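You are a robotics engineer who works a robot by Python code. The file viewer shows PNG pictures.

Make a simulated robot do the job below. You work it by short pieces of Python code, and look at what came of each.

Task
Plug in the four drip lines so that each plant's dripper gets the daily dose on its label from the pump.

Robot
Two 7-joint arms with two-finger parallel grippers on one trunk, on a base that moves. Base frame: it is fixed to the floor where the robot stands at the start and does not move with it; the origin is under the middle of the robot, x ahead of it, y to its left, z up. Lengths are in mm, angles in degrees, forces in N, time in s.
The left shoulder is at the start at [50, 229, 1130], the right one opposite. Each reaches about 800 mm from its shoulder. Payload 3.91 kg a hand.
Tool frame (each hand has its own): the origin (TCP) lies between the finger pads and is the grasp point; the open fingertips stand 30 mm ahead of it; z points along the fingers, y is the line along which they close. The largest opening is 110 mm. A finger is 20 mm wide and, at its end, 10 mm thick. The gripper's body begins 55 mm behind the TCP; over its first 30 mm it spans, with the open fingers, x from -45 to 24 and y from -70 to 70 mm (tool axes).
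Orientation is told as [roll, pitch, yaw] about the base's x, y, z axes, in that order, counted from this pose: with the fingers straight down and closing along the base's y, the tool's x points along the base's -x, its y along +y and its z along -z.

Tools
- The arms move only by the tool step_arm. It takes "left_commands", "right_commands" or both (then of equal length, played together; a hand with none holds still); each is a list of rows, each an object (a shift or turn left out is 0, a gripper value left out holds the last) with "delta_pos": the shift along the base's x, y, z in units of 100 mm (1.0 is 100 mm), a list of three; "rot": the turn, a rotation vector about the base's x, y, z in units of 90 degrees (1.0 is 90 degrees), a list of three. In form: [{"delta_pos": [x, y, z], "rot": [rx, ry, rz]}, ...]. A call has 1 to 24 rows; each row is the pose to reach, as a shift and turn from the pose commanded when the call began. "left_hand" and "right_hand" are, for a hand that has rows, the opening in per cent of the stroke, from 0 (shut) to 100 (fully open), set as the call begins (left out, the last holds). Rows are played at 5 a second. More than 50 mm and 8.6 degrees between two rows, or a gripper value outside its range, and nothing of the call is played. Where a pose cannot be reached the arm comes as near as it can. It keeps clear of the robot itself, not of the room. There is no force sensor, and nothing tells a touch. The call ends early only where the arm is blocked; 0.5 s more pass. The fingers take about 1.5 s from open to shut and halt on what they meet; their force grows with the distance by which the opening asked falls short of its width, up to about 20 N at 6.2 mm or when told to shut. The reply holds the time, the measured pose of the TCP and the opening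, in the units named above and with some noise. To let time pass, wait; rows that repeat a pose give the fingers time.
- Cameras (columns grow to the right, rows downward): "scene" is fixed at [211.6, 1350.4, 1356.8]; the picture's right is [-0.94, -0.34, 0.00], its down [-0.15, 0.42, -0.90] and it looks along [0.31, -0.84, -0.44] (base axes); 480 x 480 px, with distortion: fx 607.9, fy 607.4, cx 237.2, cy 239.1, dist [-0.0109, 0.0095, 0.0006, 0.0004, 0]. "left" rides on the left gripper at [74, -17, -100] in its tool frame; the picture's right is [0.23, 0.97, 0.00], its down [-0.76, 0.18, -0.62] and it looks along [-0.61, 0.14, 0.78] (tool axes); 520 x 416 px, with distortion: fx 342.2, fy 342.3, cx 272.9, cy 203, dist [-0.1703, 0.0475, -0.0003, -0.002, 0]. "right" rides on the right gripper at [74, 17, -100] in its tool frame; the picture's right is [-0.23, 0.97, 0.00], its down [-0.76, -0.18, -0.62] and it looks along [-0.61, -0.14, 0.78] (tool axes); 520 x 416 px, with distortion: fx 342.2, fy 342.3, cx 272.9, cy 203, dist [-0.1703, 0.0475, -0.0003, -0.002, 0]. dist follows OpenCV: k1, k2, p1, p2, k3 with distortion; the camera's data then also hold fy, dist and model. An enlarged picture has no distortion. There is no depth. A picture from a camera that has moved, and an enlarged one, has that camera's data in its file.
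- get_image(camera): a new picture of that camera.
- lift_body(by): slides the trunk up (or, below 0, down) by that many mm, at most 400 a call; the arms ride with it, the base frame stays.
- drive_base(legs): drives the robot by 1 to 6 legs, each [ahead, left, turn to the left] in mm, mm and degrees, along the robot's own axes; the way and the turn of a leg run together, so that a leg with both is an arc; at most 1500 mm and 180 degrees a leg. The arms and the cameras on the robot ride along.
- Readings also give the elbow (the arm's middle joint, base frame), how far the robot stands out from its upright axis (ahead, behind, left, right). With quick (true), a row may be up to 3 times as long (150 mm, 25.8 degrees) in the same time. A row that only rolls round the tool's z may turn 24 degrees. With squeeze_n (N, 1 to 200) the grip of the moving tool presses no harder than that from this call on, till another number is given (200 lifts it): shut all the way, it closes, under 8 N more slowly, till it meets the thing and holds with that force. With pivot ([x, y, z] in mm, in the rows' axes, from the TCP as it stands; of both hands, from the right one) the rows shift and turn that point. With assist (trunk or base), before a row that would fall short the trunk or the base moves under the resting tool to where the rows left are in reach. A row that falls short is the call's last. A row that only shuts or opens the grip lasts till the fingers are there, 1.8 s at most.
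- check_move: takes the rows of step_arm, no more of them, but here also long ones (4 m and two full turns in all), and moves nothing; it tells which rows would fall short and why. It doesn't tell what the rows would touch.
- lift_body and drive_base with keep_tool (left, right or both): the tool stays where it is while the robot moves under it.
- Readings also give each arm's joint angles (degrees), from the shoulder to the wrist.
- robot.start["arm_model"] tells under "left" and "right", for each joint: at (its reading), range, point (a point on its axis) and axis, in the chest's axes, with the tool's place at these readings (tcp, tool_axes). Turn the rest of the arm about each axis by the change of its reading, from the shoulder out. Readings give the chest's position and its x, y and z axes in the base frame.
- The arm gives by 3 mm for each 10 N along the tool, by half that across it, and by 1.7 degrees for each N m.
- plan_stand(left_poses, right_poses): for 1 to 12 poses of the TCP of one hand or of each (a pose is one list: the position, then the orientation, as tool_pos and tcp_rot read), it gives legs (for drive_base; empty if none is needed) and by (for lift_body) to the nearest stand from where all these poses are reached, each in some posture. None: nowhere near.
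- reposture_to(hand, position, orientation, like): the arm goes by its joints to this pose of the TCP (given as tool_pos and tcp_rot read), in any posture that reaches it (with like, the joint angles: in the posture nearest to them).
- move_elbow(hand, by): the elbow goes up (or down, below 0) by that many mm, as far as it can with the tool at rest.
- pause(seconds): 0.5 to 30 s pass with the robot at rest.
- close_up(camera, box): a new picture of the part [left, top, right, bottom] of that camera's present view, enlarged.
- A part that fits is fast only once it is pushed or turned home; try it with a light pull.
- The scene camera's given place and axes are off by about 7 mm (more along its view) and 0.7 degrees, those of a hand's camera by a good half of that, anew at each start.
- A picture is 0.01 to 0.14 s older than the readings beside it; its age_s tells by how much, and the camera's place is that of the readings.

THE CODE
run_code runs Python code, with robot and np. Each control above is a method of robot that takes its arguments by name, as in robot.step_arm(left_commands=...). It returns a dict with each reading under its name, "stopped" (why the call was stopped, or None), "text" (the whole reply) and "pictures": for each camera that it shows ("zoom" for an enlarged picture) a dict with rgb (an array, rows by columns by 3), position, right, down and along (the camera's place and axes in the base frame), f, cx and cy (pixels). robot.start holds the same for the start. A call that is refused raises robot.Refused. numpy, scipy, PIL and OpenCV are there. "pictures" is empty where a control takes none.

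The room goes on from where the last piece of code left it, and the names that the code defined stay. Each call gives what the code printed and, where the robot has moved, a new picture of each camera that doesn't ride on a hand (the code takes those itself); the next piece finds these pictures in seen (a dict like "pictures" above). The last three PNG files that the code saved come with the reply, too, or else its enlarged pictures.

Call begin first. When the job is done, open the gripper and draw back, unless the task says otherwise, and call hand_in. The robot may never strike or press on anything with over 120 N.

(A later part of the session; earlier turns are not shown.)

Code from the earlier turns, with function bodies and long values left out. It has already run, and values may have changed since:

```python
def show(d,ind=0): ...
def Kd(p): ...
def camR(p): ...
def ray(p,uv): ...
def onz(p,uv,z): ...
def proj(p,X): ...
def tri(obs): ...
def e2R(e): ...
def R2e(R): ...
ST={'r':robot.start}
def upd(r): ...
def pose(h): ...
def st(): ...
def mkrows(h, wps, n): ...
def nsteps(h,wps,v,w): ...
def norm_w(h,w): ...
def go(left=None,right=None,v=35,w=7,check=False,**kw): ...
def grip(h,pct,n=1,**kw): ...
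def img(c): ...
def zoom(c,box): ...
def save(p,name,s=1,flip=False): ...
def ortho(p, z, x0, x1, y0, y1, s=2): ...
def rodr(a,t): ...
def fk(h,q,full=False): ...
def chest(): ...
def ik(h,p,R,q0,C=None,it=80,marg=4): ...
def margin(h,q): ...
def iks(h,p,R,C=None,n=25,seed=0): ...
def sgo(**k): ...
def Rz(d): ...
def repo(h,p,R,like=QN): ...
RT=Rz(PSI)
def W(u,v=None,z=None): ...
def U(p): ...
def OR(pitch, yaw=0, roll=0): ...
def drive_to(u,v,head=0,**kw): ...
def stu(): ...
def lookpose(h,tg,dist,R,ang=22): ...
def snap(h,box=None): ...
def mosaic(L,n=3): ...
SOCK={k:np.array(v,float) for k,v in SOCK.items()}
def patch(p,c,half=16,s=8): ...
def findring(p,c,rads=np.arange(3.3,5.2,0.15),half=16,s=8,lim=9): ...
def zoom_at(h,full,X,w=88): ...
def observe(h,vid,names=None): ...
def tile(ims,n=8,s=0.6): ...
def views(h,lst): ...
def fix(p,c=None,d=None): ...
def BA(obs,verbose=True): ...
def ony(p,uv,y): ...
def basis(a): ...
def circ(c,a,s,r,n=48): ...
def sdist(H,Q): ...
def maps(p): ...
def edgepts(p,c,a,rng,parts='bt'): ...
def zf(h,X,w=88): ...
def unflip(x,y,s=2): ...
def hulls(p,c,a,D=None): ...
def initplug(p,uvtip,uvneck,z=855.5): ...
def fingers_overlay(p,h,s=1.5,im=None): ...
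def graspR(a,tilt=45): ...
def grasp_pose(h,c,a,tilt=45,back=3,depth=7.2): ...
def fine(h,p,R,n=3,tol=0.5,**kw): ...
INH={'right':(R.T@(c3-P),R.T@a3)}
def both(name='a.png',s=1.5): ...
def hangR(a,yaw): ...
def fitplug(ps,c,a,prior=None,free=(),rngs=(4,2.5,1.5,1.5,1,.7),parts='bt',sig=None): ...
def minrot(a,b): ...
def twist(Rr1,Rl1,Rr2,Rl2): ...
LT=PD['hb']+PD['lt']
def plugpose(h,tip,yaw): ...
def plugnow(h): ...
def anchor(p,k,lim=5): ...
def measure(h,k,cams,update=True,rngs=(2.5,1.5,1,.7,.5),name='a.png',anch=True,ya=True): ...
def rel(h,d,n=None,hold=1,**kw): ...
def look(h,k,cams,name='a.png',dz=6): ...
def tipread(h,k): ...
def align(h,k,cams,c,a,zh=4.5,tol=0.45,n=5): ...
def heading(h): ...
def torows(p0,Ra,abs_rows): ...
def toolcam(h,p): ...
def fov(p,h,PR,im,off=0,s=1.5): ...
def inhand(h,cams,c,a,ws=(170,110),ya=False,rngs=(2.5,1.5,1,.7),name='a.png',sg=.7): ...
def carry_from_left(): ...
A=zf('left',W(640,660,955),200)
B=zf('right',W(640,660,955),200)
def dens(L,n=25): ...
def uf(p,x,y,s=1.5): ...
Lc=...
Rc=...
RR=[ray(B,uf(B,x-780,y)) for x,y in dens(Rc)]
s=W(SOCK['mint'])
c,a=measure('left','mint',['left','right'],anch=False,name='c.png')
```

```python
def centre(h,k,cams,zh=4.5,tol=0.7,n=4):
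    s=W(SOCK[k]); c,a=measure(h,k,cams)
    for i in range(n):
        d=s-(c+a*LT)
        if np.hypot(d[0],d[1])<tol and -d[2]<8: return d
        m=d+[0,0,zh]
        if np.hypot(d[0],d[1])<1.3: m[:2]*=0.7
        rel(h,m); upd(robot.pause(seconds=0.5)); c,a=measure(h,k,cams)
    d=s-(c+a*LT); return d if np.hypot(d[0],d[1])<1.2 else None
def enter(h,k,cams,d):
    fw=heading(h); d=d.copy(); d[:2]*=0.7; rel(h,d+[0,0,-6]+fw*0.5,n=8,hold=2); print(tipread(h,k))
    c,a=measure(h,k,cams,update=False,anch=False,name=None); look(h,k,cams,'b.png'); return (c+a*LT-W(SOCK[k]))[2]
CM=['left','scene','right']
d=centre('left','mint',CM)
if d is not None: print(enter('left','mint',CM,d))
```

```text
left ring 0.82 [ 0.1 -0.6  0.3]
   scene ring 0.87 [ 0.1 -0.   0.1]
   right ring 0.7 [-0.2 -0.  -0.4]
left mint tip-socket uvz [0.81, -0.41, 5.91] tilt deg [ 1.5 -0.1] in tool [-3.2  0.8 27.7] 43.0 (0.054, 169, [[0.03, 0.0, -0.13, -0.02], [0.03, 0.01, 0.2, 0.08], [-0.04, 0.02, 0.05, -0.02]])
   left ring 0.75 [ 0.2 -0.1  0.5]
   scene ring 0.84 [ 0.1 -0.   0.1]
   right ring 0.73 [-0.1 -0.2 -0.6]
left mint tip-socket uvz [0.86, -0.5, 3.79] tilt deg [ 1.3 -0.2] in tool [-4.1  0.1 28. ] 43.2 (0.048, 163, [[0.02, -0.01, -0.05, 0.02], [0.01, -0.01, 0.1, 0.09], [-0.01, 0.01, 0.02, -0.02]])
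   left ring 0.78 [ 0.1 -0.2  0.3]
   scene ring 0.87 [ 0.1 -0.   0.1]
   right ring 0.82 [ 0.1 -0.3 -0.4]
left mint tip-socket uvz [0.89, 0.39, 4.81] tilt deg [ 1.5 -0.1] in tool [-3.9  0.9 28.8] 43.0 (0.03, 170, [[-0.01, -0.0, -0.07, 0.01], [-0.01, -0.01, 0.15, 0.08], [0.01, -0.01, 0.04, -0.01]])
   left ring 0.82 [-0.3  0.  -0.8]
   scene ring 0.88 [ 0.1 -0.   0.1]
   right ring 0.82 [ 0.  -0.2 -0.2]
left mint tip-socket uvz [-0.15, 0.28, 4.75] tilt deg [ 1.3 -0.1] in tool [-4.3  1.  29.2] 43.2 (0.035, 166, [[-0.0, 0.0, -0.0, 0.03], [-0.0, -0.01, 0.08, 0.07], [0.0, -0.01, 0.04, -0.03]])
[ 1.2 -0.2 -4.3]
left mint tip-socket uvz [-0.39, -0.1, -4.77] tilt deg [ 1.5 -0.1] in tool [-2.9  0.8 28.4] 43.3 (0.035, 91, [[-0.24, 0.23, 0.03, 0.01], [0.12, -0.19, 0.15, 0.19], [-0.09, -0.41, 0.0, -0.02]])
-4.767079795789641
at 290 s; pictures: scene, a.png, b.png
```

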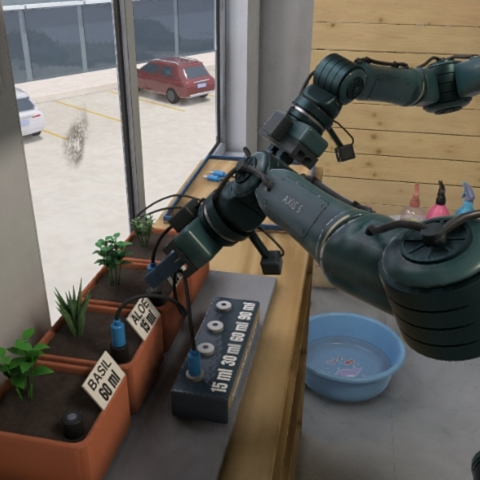

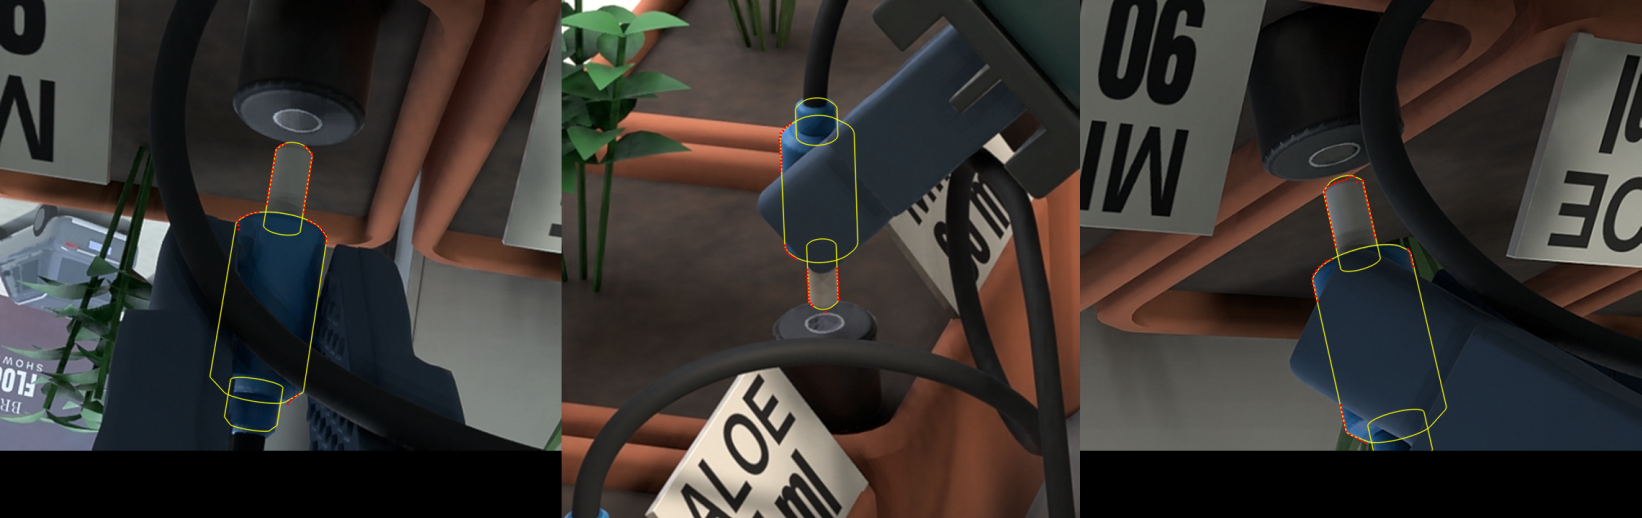

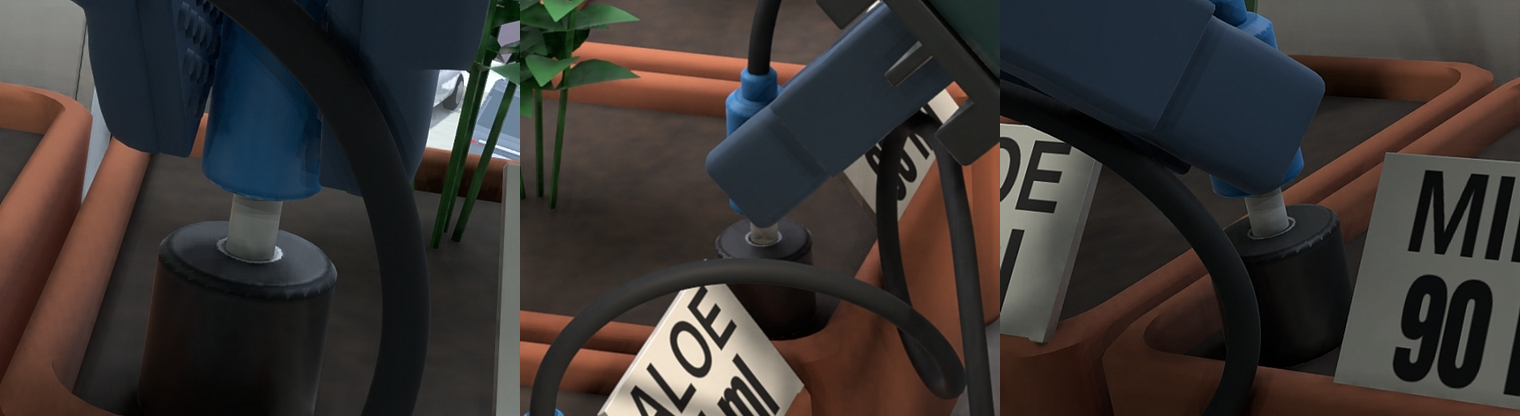

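```python
PU={}
def push(h,k,cams,steps=((-5,0.3),(-5,1.2),(-4.5,1.2)),start=True):
    fw=heading(h)
    if start: PU.update(cmd=-6.0,f=0.5)
    for dz,df in steps:
        r=rel(h,fw*df+[0,0,dz],n=3,hold=2); PU['cmd']+=dz; PU['f']+=df; print(PU,tipread(h,k),R2e(RT.T@pose(h)[1]),ST['r'][h+'_gripper_width'])
        if r['stopped']: break
    c,a=measure(h,k,cams,update=False,anch=False,name=None); look(h,k,cams,'b.png'); return (c+a*LT-W(SOCK[k]))[2]
print(push('left','mint',CM))
```

```text
{'cmd': -11.0, 'f': 0.8} [ 0.4  0.4 -8.5] [  0.3 -44.8 -10.1] 13.5
{'cmd': -16.0, 'f': 2.0} [ 0.8 -0.3 -8.9] [  0.4 -44.9 -10.2] 13.5
{'cmd': -20.5, 'f': 3.2} [  2.   -1.  -13.8] [  0.3 -44.9 -10.1] 13.5
left mint tip-socket uvz [-0.22, -1.0, -13.63] tilt deg [ 1.2 -0.1] in tool [-3.   0.6 27.7] 43.7 (0.069, 55, [[1.08, -0.27, -0.09, 0.0], [0.66, -0.99, 0.12, 0.0], [-0.83, -0.24, -0.08, 0.0]])
-13.633307727778742
at 293 s; pictures: scene, b.png
```

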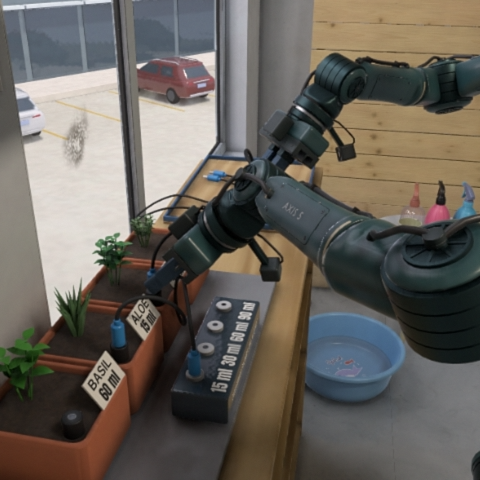

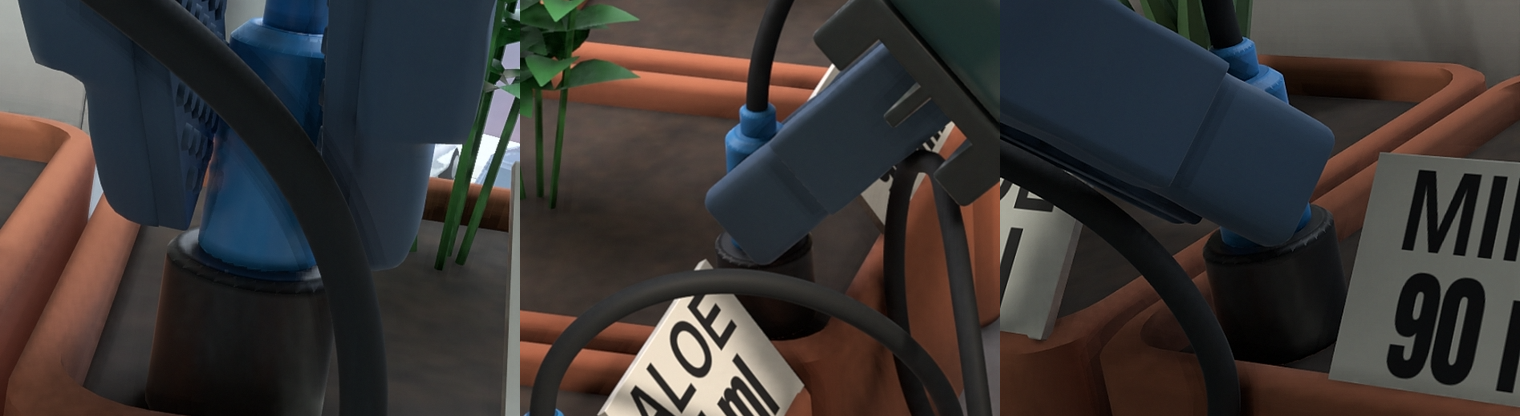

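```python
def pulltest(h,k,cams):
    fw=heading(h); rel(h,-fw*PU['f']+[0,0,-14.2-PU['cmd']],n=3,hold=2); t0=tipread(h,k)
    rel(h,-fw*0.8+[0,0,3.5],n=3,hold=3); t1=tipread(h,k); print('pull',t0,t1)
    c,a=measure(h,k,cams,update=False,anch=False,name=None); look(h,k,cams,'b.png'); rel(h,fw*0.8+[0,0,-3.3],n=2)
    return t1[2]-t0[2]<1.5 and (c+a*LT-W(SOCK[k]))[2]<-12.8
def release(h,back=60,up=65):
    fw=heading(h); grip(h,23,n=2); P,R=pose(h); go(**{h:(P-fw*back+[0,0,up],R)},v=15)
if pulltest('left','mint',CM):
    release('left'); sgo(left=[(W(520,760,1070),OR(-45,-25)),(W(430,800,1010),OR(-42,-40))],v=25); grip('left',100)
    s=W(SOCK['o90'])
    sgo(right=[plugpose('right',s+W(-10,-40,80),20),plugpose('right',s+[0,0,25],20)],v=20); upd(robot.pause(seconds=1)); stu(); both()
```

```text
pull [  2.   -1.  -13.8] [  1.7  -0.8 -13.9]
left mint tip-socket uvz [0.14, -1.1, -13.78] tilt deg [ 0.6 -0. ] in tool [-3.5  0.5 28.3] 43.9 (0.06, 54, [[0.46, -0.32, -0.04, 0.0], [0.05, -0.99, 0.08, 0.0], [-0.17, -0.44, 0.07, 0.0]])
OFF left [-2.4 -1.5  1.6] 0.1
left uvz [ 427.4  798.5 1011.6] e [  0. -42. -40.] w 109.4 q [57.7, 77.1, -81.1, 130.4, 52.8, -37.8, 25.0] elb [ 147.3 1110.6 1224.6]
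right uvz [560.5 589.  968.8] e [  0.3 -45.   20.1] w 13.6 q [47.3, 17.1, -66.6, 94.0, 17.3, -66.9, 48.7] elb [ 294.9  280.  1068.8]
stand [ 21.1 583.1   0. ] -0.2 chest z 1267.7 t 307.1
at 307 s; pictures: scene, b.png, a.png
```

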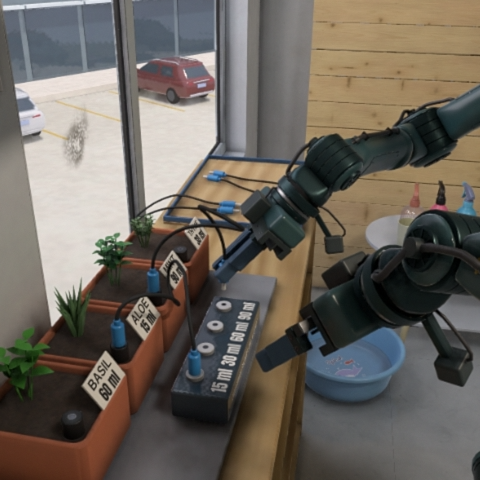

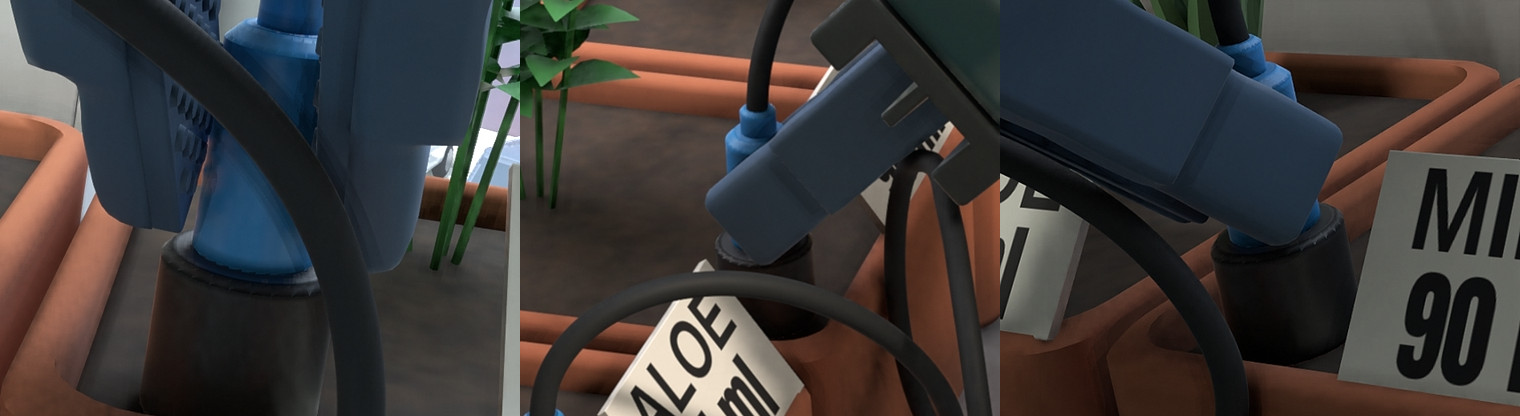

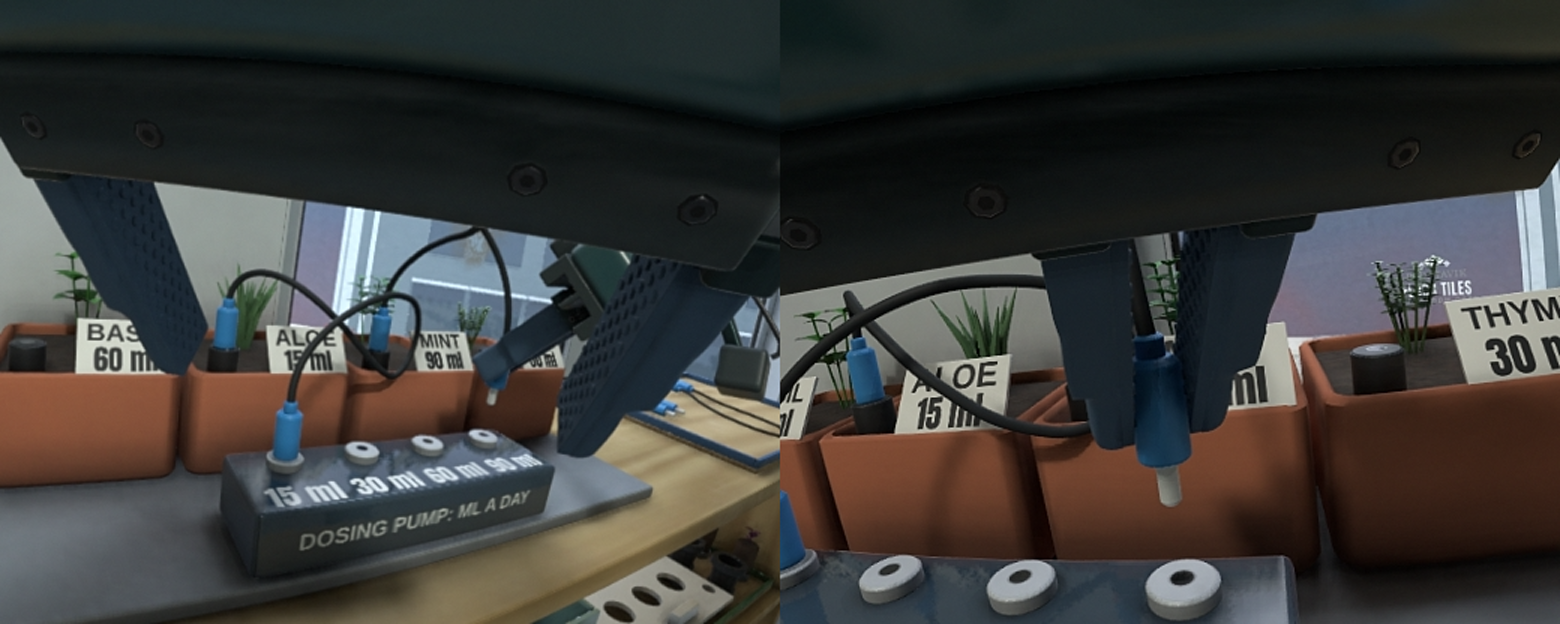

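```python
CM=['right','scene','left']
c,a=measure('right','o90',CM,rngs=(3,2.5,1.5,1,.7,.5),name='c.png')
if np.degrees(np.arccos(-a[2]))>1.2: go(right=plugpose('right',s+[0,0,20],20),v=10); upd(robot.pause(seconds=0.5))
d=centre('right','o90',CM)
if d is not None: print(enter('right','o90',CM,d))
```

```text
right ring 0.87 [0.2 0.  0.2]
   scene ring 0.97 [-0.  0.  0.]
   left ring 0.87 [ 0.5  0.5 -0.2]
right o90 tip-socket uvz [0.16, -0.36, 24.28] tilt deg [1.7 0.7] in tool [ 3.   0.1 23.2] 43.2 (0.052, 178, [[-0.01, -0.01, -0.06, -0.01], [0.01, -0.01, 0.06, 0.01], [0.01, 0.01, -0.23, -0.0]])
   right ring 0.86 [0.1 0.8 0.3]
   scene ring 0.97 [ 0.1 -0.   0.1]
   left ring 0.86 [ 0.5  0.5 -0.2]
right o90 tip-socket uvz [-0.72, 0.34, 20.9] tilt deg [-0.  -0.1] in tool [ 3.3  0.3 21.4] 43.2 (0.055, 174, [[-0.01, -0.01, -0.05, 0.01], [0.01, -0.0, 0.05, 0.04], [0.02, 0.02, -0.17, 0.01]])
   right ring 0.79 [-0.1  0.1 -0.2]
   scene ring 0.96 [-0.  0.  0.]
   left ring 0.69 [ 0.5  0.5 -0.2]
right o90 tip-socket uvz [0.75, 0.26, 4.45] tilt deg [-0.1 -0.1] in tool [ 4.9  1.4 21.9] 43.3 (0.056, 175, [[-0.01, -0.0, -0.08, -0.02], [-0.0, -0.01, 0.03, 0.07], [0.0, 0.0, -0.1, -0.03]])
   right ring 0.8 [ 0.2 -0.2  0.2]
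   scene ring 0.95 [0.1 0.  0. ]
   left ring 0.73 [ 0.5  0.5 -0.2]
right o90 tip-socket uvz [-0.23, 0.07, 4.49] tilt deg [-0.1  0. ] in tool [ 4.5  1.  22.1] 43.3 (0.059, 188, [[-0.02, 0.0, -0.03, -0.01], [0.02, 0.0, 0.09, 0.08], [0.02, 0.01, -0.14, -0.0]])
[-1.1  0.2 -5.2]
right o90 tip-socket uvz [-0.6, 0.41, -4.04] tilt deg [-0.2  0.1] in tool [ 3.3  1.  21.6] 43.3 (0.049, 132, [[-1.06, -0.42, -0.04, -0.02], [0.46, -0.27, 0.03, -0.15], [0.61, 0.48, -0.08, 0.01]])
-4.038991292973037
at 313 s; pictures: scene, c.png, a.png, b.png
```

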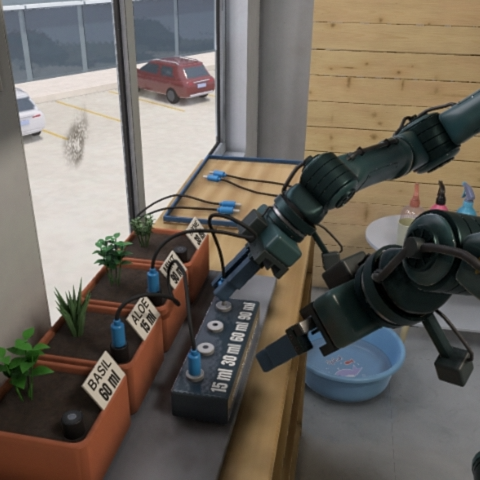

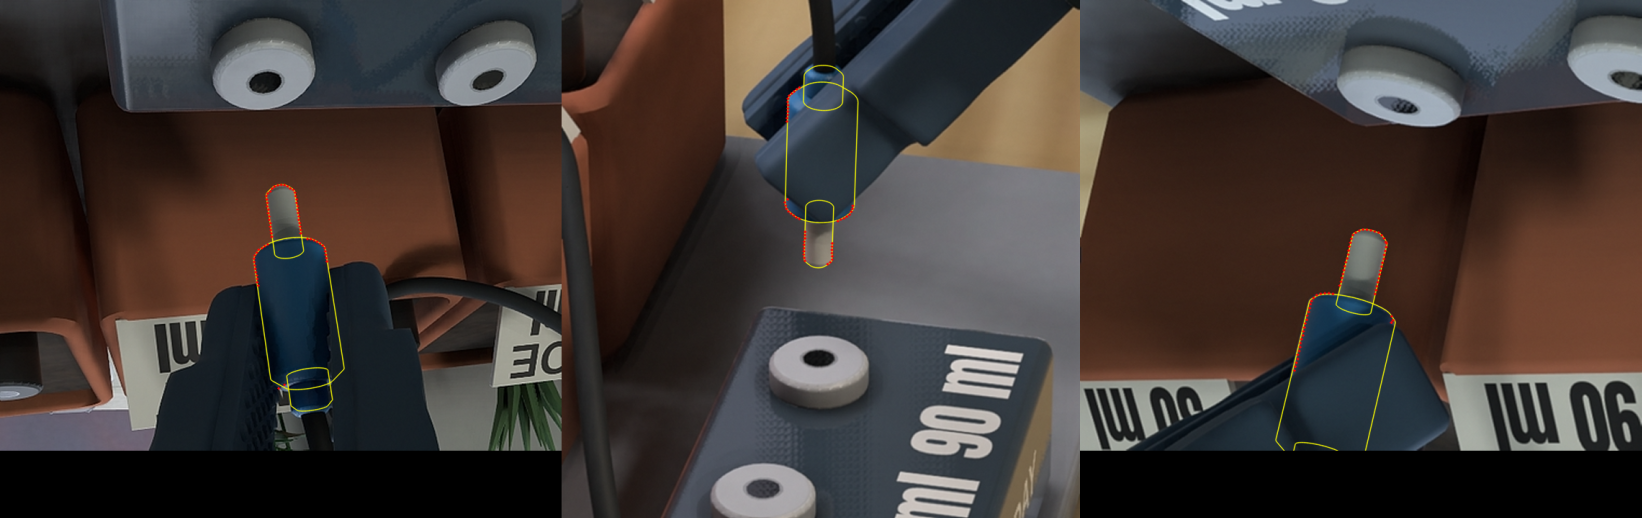

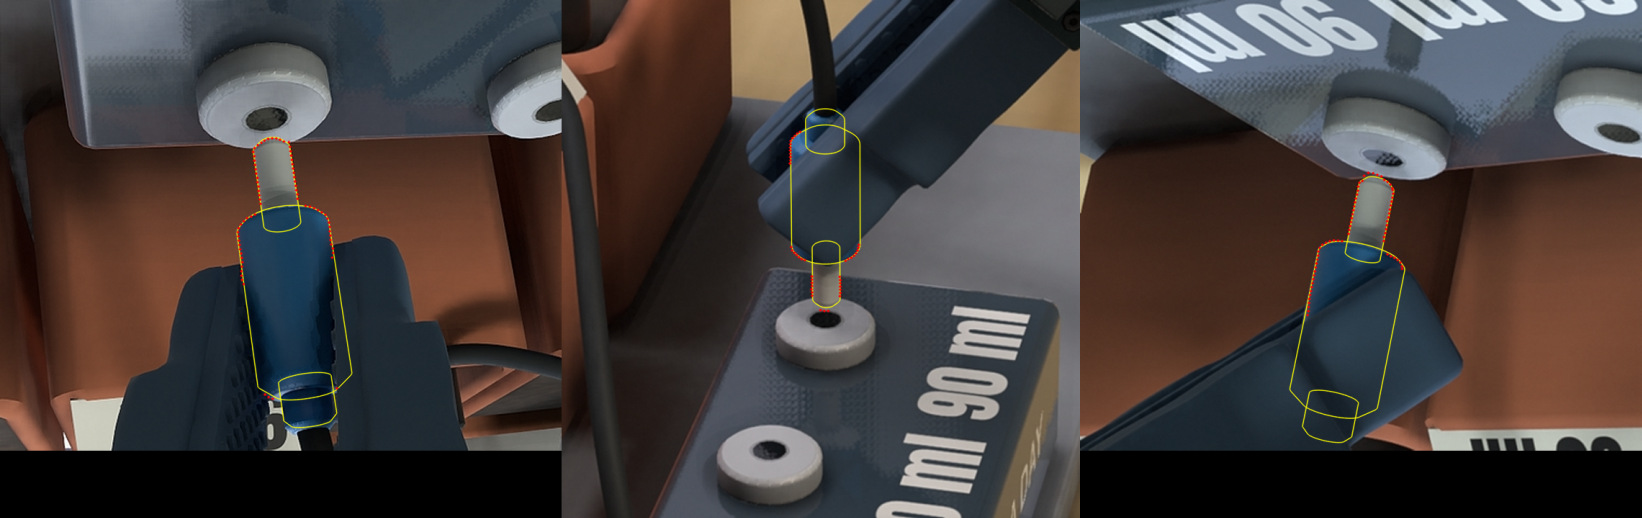

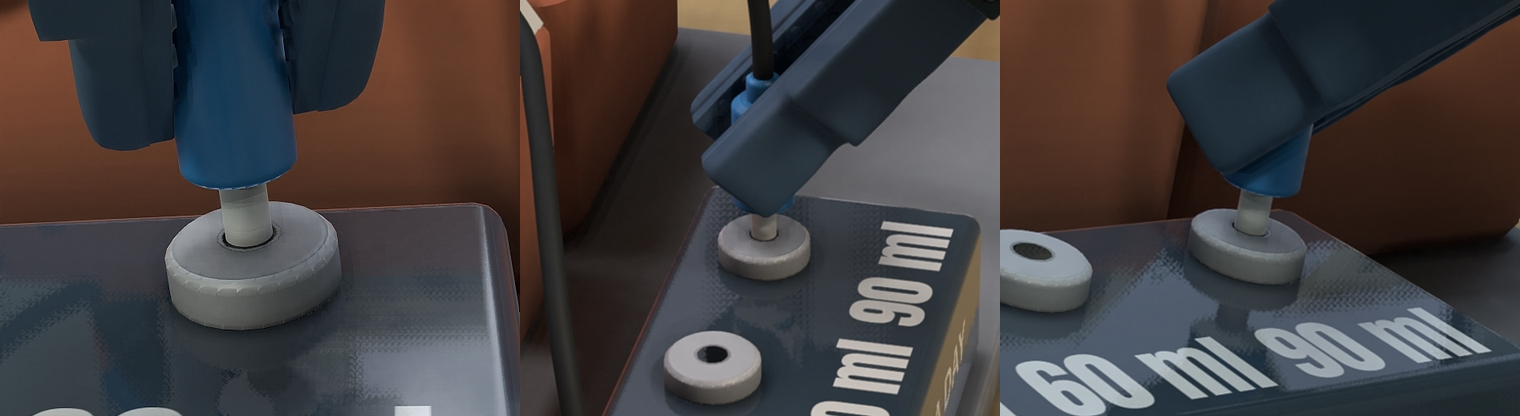

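```python
z=push('right','o90',CM)
if z<-13 and pulltest('right','o90',CM):
    release('right',70,40); sgo(right=(W(480,440,1060),OR(-35,20)),right_hand=100); upd(robot.pause(seconds=1)); both(); stu()
```

```text
{'cmd': -11.0, 'f': 0.8} [-0.5  0.3 -8.9] [  0.  -43.2  20. ] 13.6
{'cmd': -16.0, 'f': 2.0} [ -1.    1.2 -10.8] [ -0.1 -43.3  20. ] 13.6
{'cmd': -20.5, 'f': 3.2} [ -0.2   0.2 -14.7] [ -0.1 -43.2  20. ] 13.6
right o90 tip-socket uvz [0.29, 0.28, -14.24] tilt deg [-0.9 -0.3] in tool [ 3.5  0.9 22.4] 44.1 (0.077, 108, [[-0.47, 0.13, -0.0, 0.0], [-0.63, -0.12, 0.02, -0.08], [-0.58, -0.33, -0.13, 0.0]])
pull [ -0.2   0.2 -14.7] [ -0.3   0.  -14.6]
right o90 tip-socket uvz [-0.21, -0.18, -14.37] tilt deg [-1.4 -0.3] in tool [ 3.9  0.8 22.2] 44.4 (0.086, 109, [[-0.48, 0.18, -0.0, 0.0], [-0.34, -0.08, 0.05, -0.08], [-0.38, -0.25, 0.23, 0.0]])
left uvz [ 426.5  799.  1011.4] e [ -0.1 -42.1 -40.1] w 109.4 q [57.6, 77.1, -81.1, 130.3, 52.7, -37.8, 25.0] elb [ 149.8 1108.6 1224.6]
right uvz [ 479.3  440.5 1060.7] e [  0.3 -35.1  19.8] w 109.9 q [48.2, 44.2, -53.2, 124.8, 43.4, -84.4, 43.8] elb [ 244.9  151.3 1122.7]
stand [ 21.1 583.1   0. ] -0.2 chest z 1269.7 t 324.5
at 324 s; pictures: scene, b.png, a.png
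```

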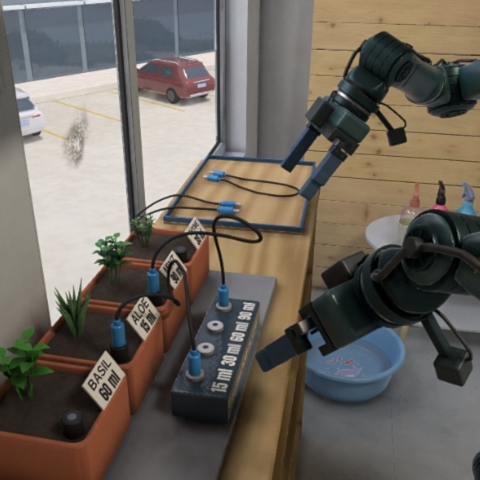

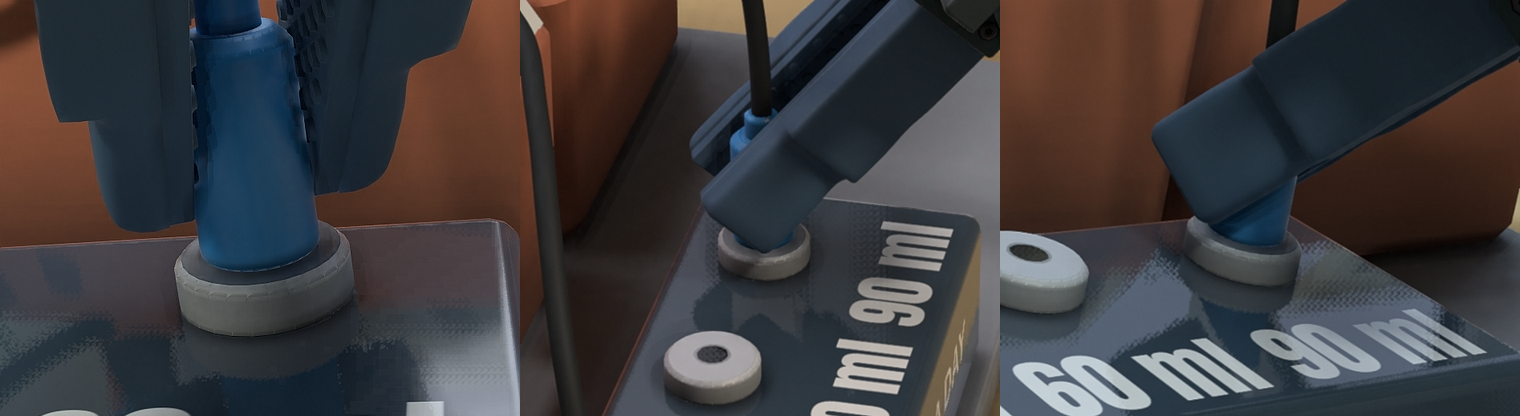

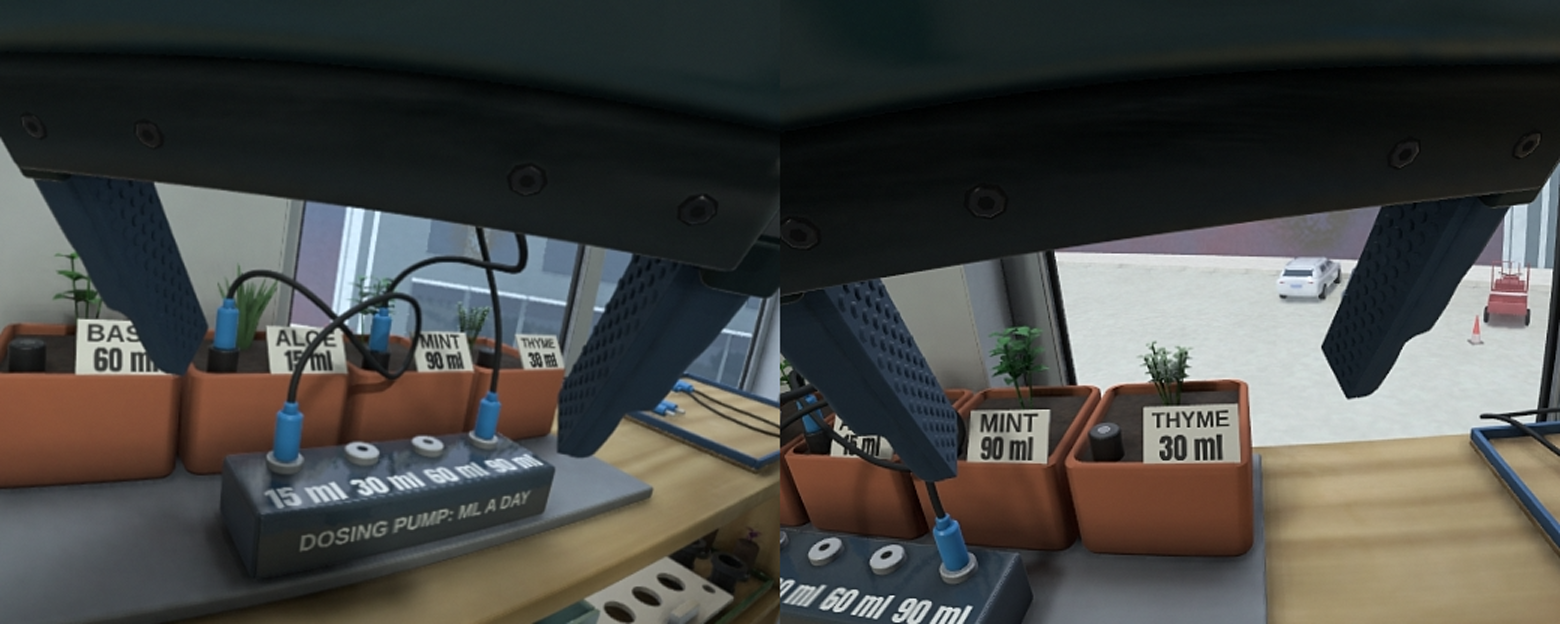

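```python
sgo(left=(W(420,760,1050),OR(-25,-15)),right=(W(420,410,1050),OR(-25,15)))
drive_to(20,20); drive_to(125,20)
sgo(left=(W(640,90,1050),OR(-12,-10)),right=(W(640,-130,1050),OR(-12,15)),v=30); stu()
upd(robot.pause(seconds=0.5))
c,a=W(737.6,-18.9,854.2),W(.967,-.254,0); ps=[zf('left',c),zf('right',c)]
c,a,e,im=fitplug(ps,c,a); print(U(c),U(a)*100,e); save(im,'b.png'); both()
```

```text
stand [12.1 29.6  0. ] -0.5
stand [131.   19.2   0. ] -0.6999999999999993
left uvz [ 639.5   89.5 1049.7] e [ -0.1 -12.1  -9.9] w 109.4 q [74.8, 25.6, -76.3, 93.4, 66.7, -90.8, 55.4] elb [ 461.   360.3 1199. ]
right uvz [ 639.8 -130.7 1050.3] e [  0.  -11.8  15.1] w 109.9 q [59.7, 30.6, -54.7, 96.9, 57.8, -100.4, 36.1] elb [ 419.4 -361.1 1144.5]
stand [131.5  19.2   0. ] -0.7 chest z 1270.2 t 334.6
[735.9 -19.5 854.4] [ 96.4 -26.4  -0.6] (0.031, 251, [[0.08, -0.58, 0.02, 0.04], [-0.08, 0.62, -0.03, 0.01]])
at 335 s; pictures: scene, b.png, a.png
```

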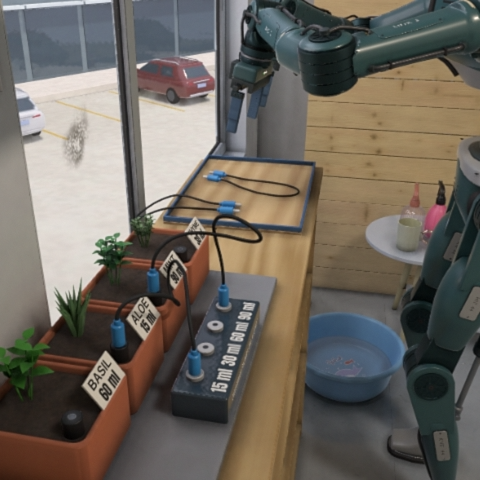

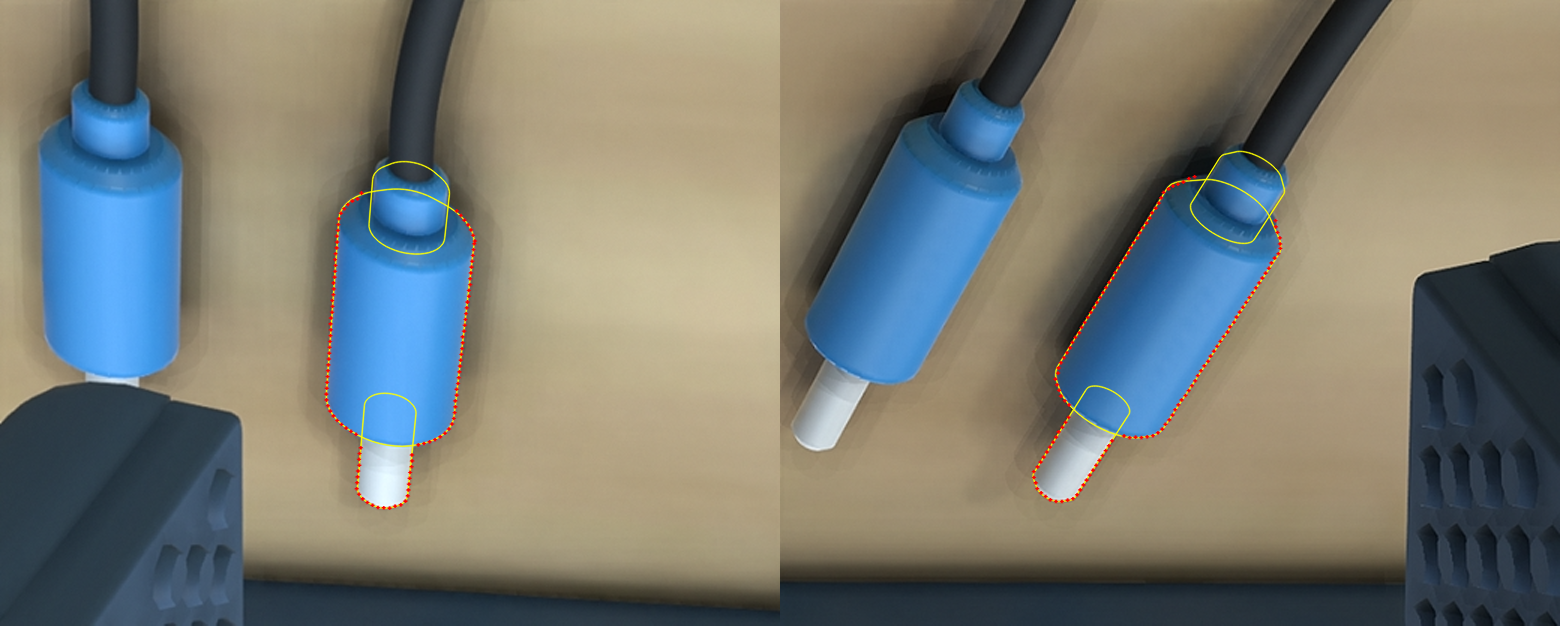

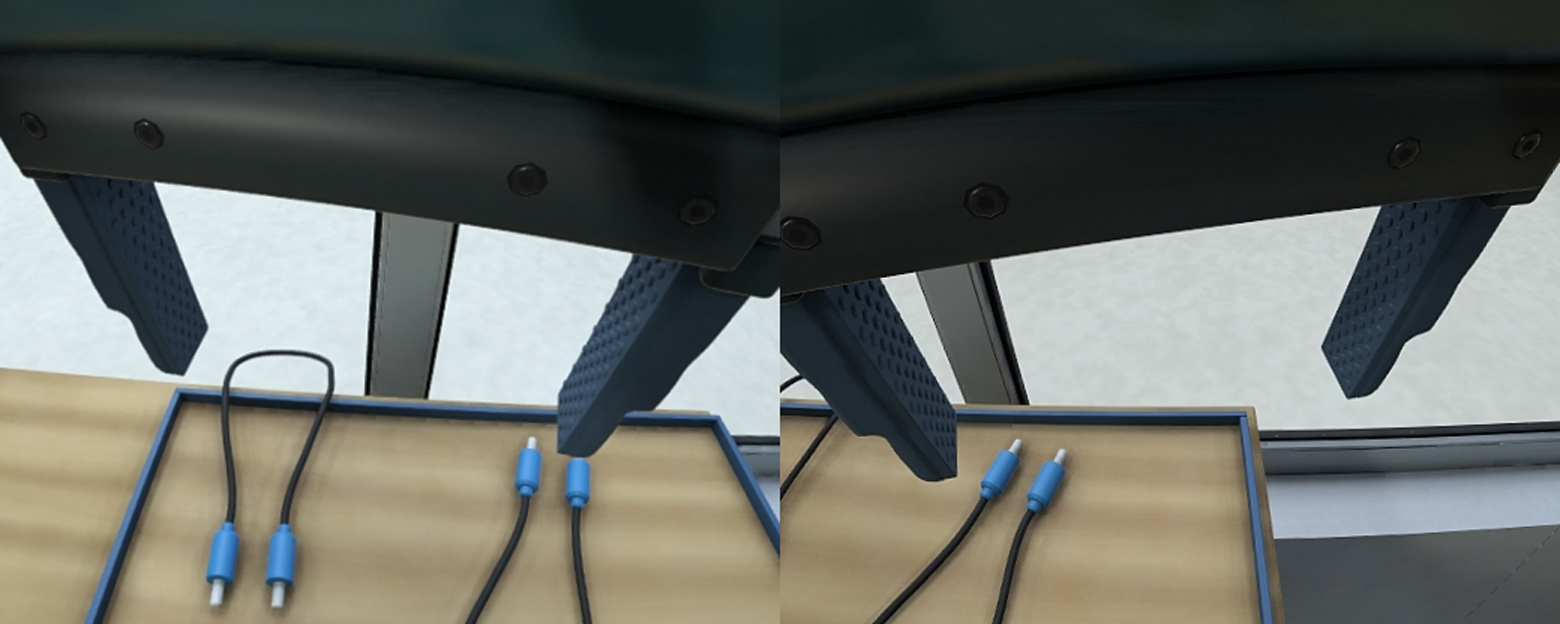

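```python
G=grasp_pose('left',c,a,back=4,depth=7.0)
print(sgo(right=lookpose('right',c+[0,0,15],310,OR(-35,60))))
print(sgo(left=[(W(680,70,1030),OR(-40,-15,60)),(W(690,30,1000),OR(-45,-15,130)),(W(700,10,980),G[1]),(G[0]+[0,0,25],G[1])],left_hand=20)); upd(robot.pause(seconds=0.7)); stu()
c,a,ct,at,R=inhand('left',['left','right'],c,a)
```

```text
True
True
left uvz [716.8 -15.8 900.5] e [ -0.3  44.8 164.5] w 21.4 q [81.1, 2.2, -125.6, 69.9, 33.4, -41.4, -82.2] elb [ 484.7  238.  1214.1]
right uvz [ 652.2 -133.6  998. ] e [  0.1 -35.2  60. ] w 109.9 q [46.9, 41.5, -51.1, 95.5, 72.2, -66.0, -21.6] elb [ 360.9 -406.8 1115.4]
stand [124.6  17.6   0. ] -0.9 chest z 1273.6 t 345.9
[733.6 -18.5 854.3] [ 96.5 -26.3  -0.6] (0.046, 228, [[0.0, -0.0, 0.01, 0.06], [1.1, -0.38, -0.05, -0.01]])
in tool [-20.8   0.4  46. ] [70.6 -0.2 70.8] s_corner 10.4 depth -18.9
at 346 s; pictures: scene, a.png
```

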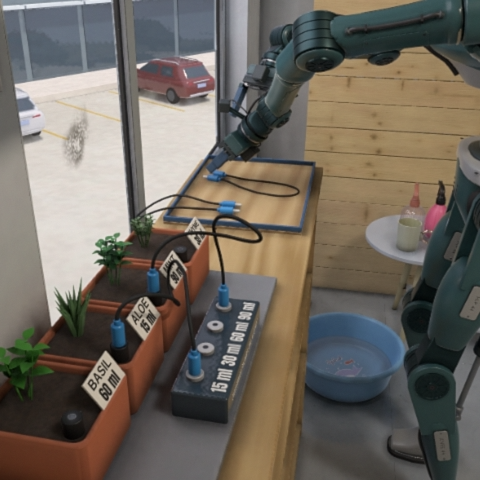

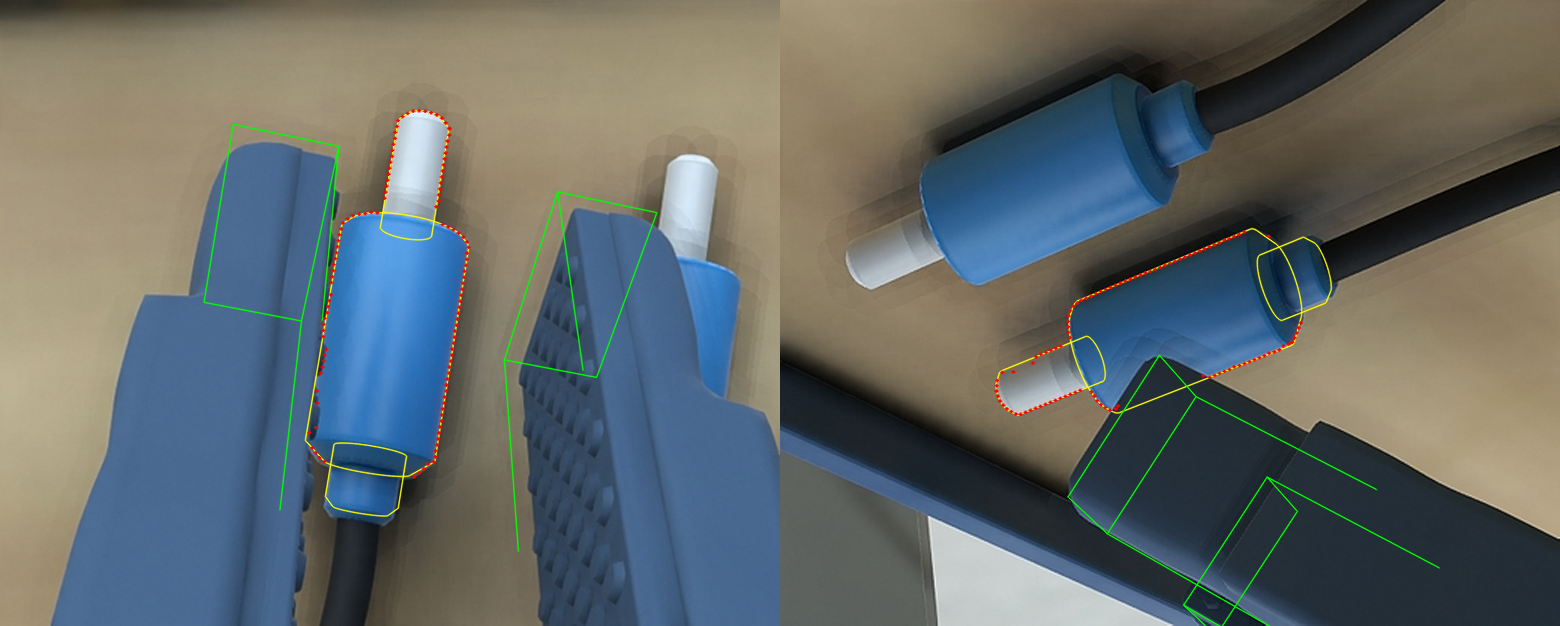

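```python
for i in range(3):
    r=upd(robot.pause(seconds=0.5)); print(U(list(r['robot x, y, heading'][:2])+[0]),r['robot x, y, heading'][2],U(r['chest position']),r['stands out'])
print(r['text'])
save(snap('scene',[280,280,480,480]),'a.png',1.5); both('b.png')
```

```text
[124.6  17.6   0. ] 8.1 [ 128.5   18.2 1273.6] [620.0, 295.0, 296.0, 497.0]
[124.6  17.6   0. ] 8.1 [ 128.6   18.2 1273.6] [620.0, 295.0, 296.0, 497.0]
[124.6  17.6   0. ] 8.1 [ 128.6   18.2 1273.6] [620.0, 295.0, 296.0, 497.0]
clock: 347.4
left_tool_pos: [710.5, 96.5, 900.5]
left_tcp_rot: [-0.3, 44.8, 173.5]
left_gripper_width: 21.4
left_joint angles: [81.1, 2.2, -125.6, 69.9, 33.4, -41.4, -82.2]
left_elbow: [441.5, 310.9, 1214.1]
right_tool_pos: [665.1, -29.9, 998.0]
right_tcp_rot: [0.1, -35.2, 69.0]
right_gripper_width: 109.9
right_joint angles: [46.9, 41.5, -51.1, 95.5, 72.2, -66.0, -21.6]
right_elbow: [420.1, -345.3, 1115.4]
trunk travel left (down, up): [-491.0, 12.0]
robot x, y, heading: [120.3, 36.9, 8.1]
stands out: [620.0, 295.0, 296.0, 497.0]
chest position: [124.2, 38.1, 1273.6]
chest axes: [[0.9895, 0.1443, 0.0], [-0.1443, 0.9895, 0.0], [0.0, 0.0, 1.0]]
at 347 s; pictures: scene, a.png, b.png
```

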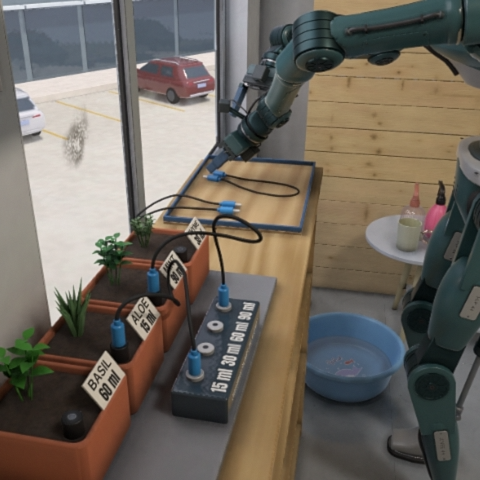

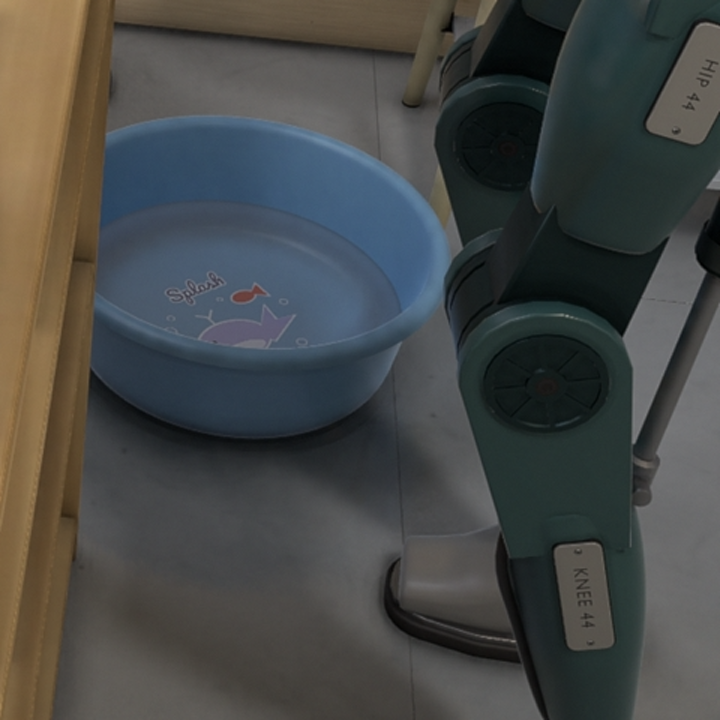

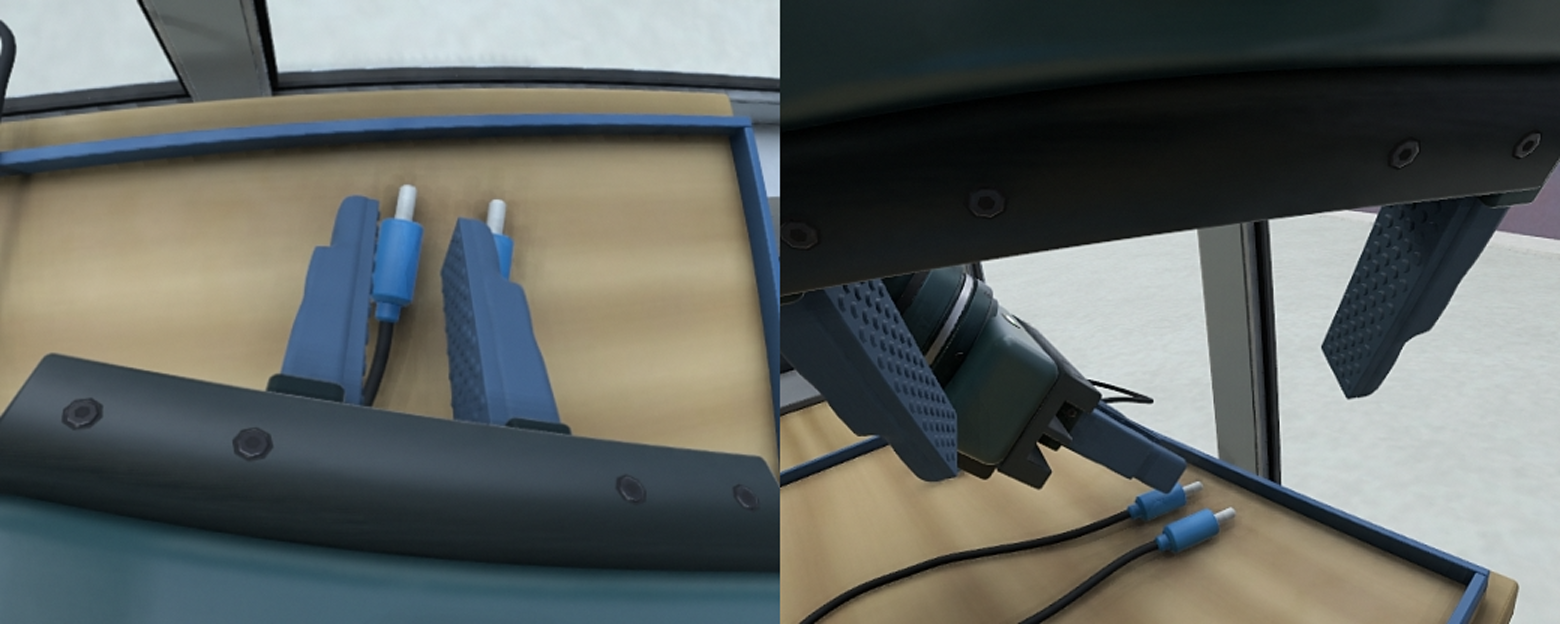

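```python
rel('left',[0,0,-25.3],n=7,hold=2)
c,a,ct,at,R=inhand('left',['left','right'],c,a)
dep=-(toolcam('left',snap('left'))[0]+R@[-10,0,30]-c)[2]
if dep<6.3: rel('left',[0,0,-(6.8-dep)],n=1)
grip('left',0,n=3); print(ST['r']['left_gripper_width'])
c,a,ct,at,R=inhand('left',['left','right'],c,a,ya=True,name='b.png'); INH['left']=(ct,at)
```

```text
[734.4 -18.2 853.8] [ 96.4 -26.4  -0.1] (0.023, 172, [[0.0, -0.0, 0.06, 0.03], [0.72, -0.22, 0.07, 0.02]])
in tool [-2.6 -1.2 28.8] [70.9  0.1 70.5] s_corner 9.8 depth 6.0
13.6
[733.7 -20.3 854.3] [ 96.3 -27.   -0.7] (0.037, 139, [[-0.0, -0.0, -0.01, 0.01], [0.12, -0.43, -0.04, -0.0]])
in tool [-1.9  0.9 28.3] [70.4  0.5 71. ] s_corner 9.6 depth 6.9
at 351 s; pictures: scene, a.png, b.png
```

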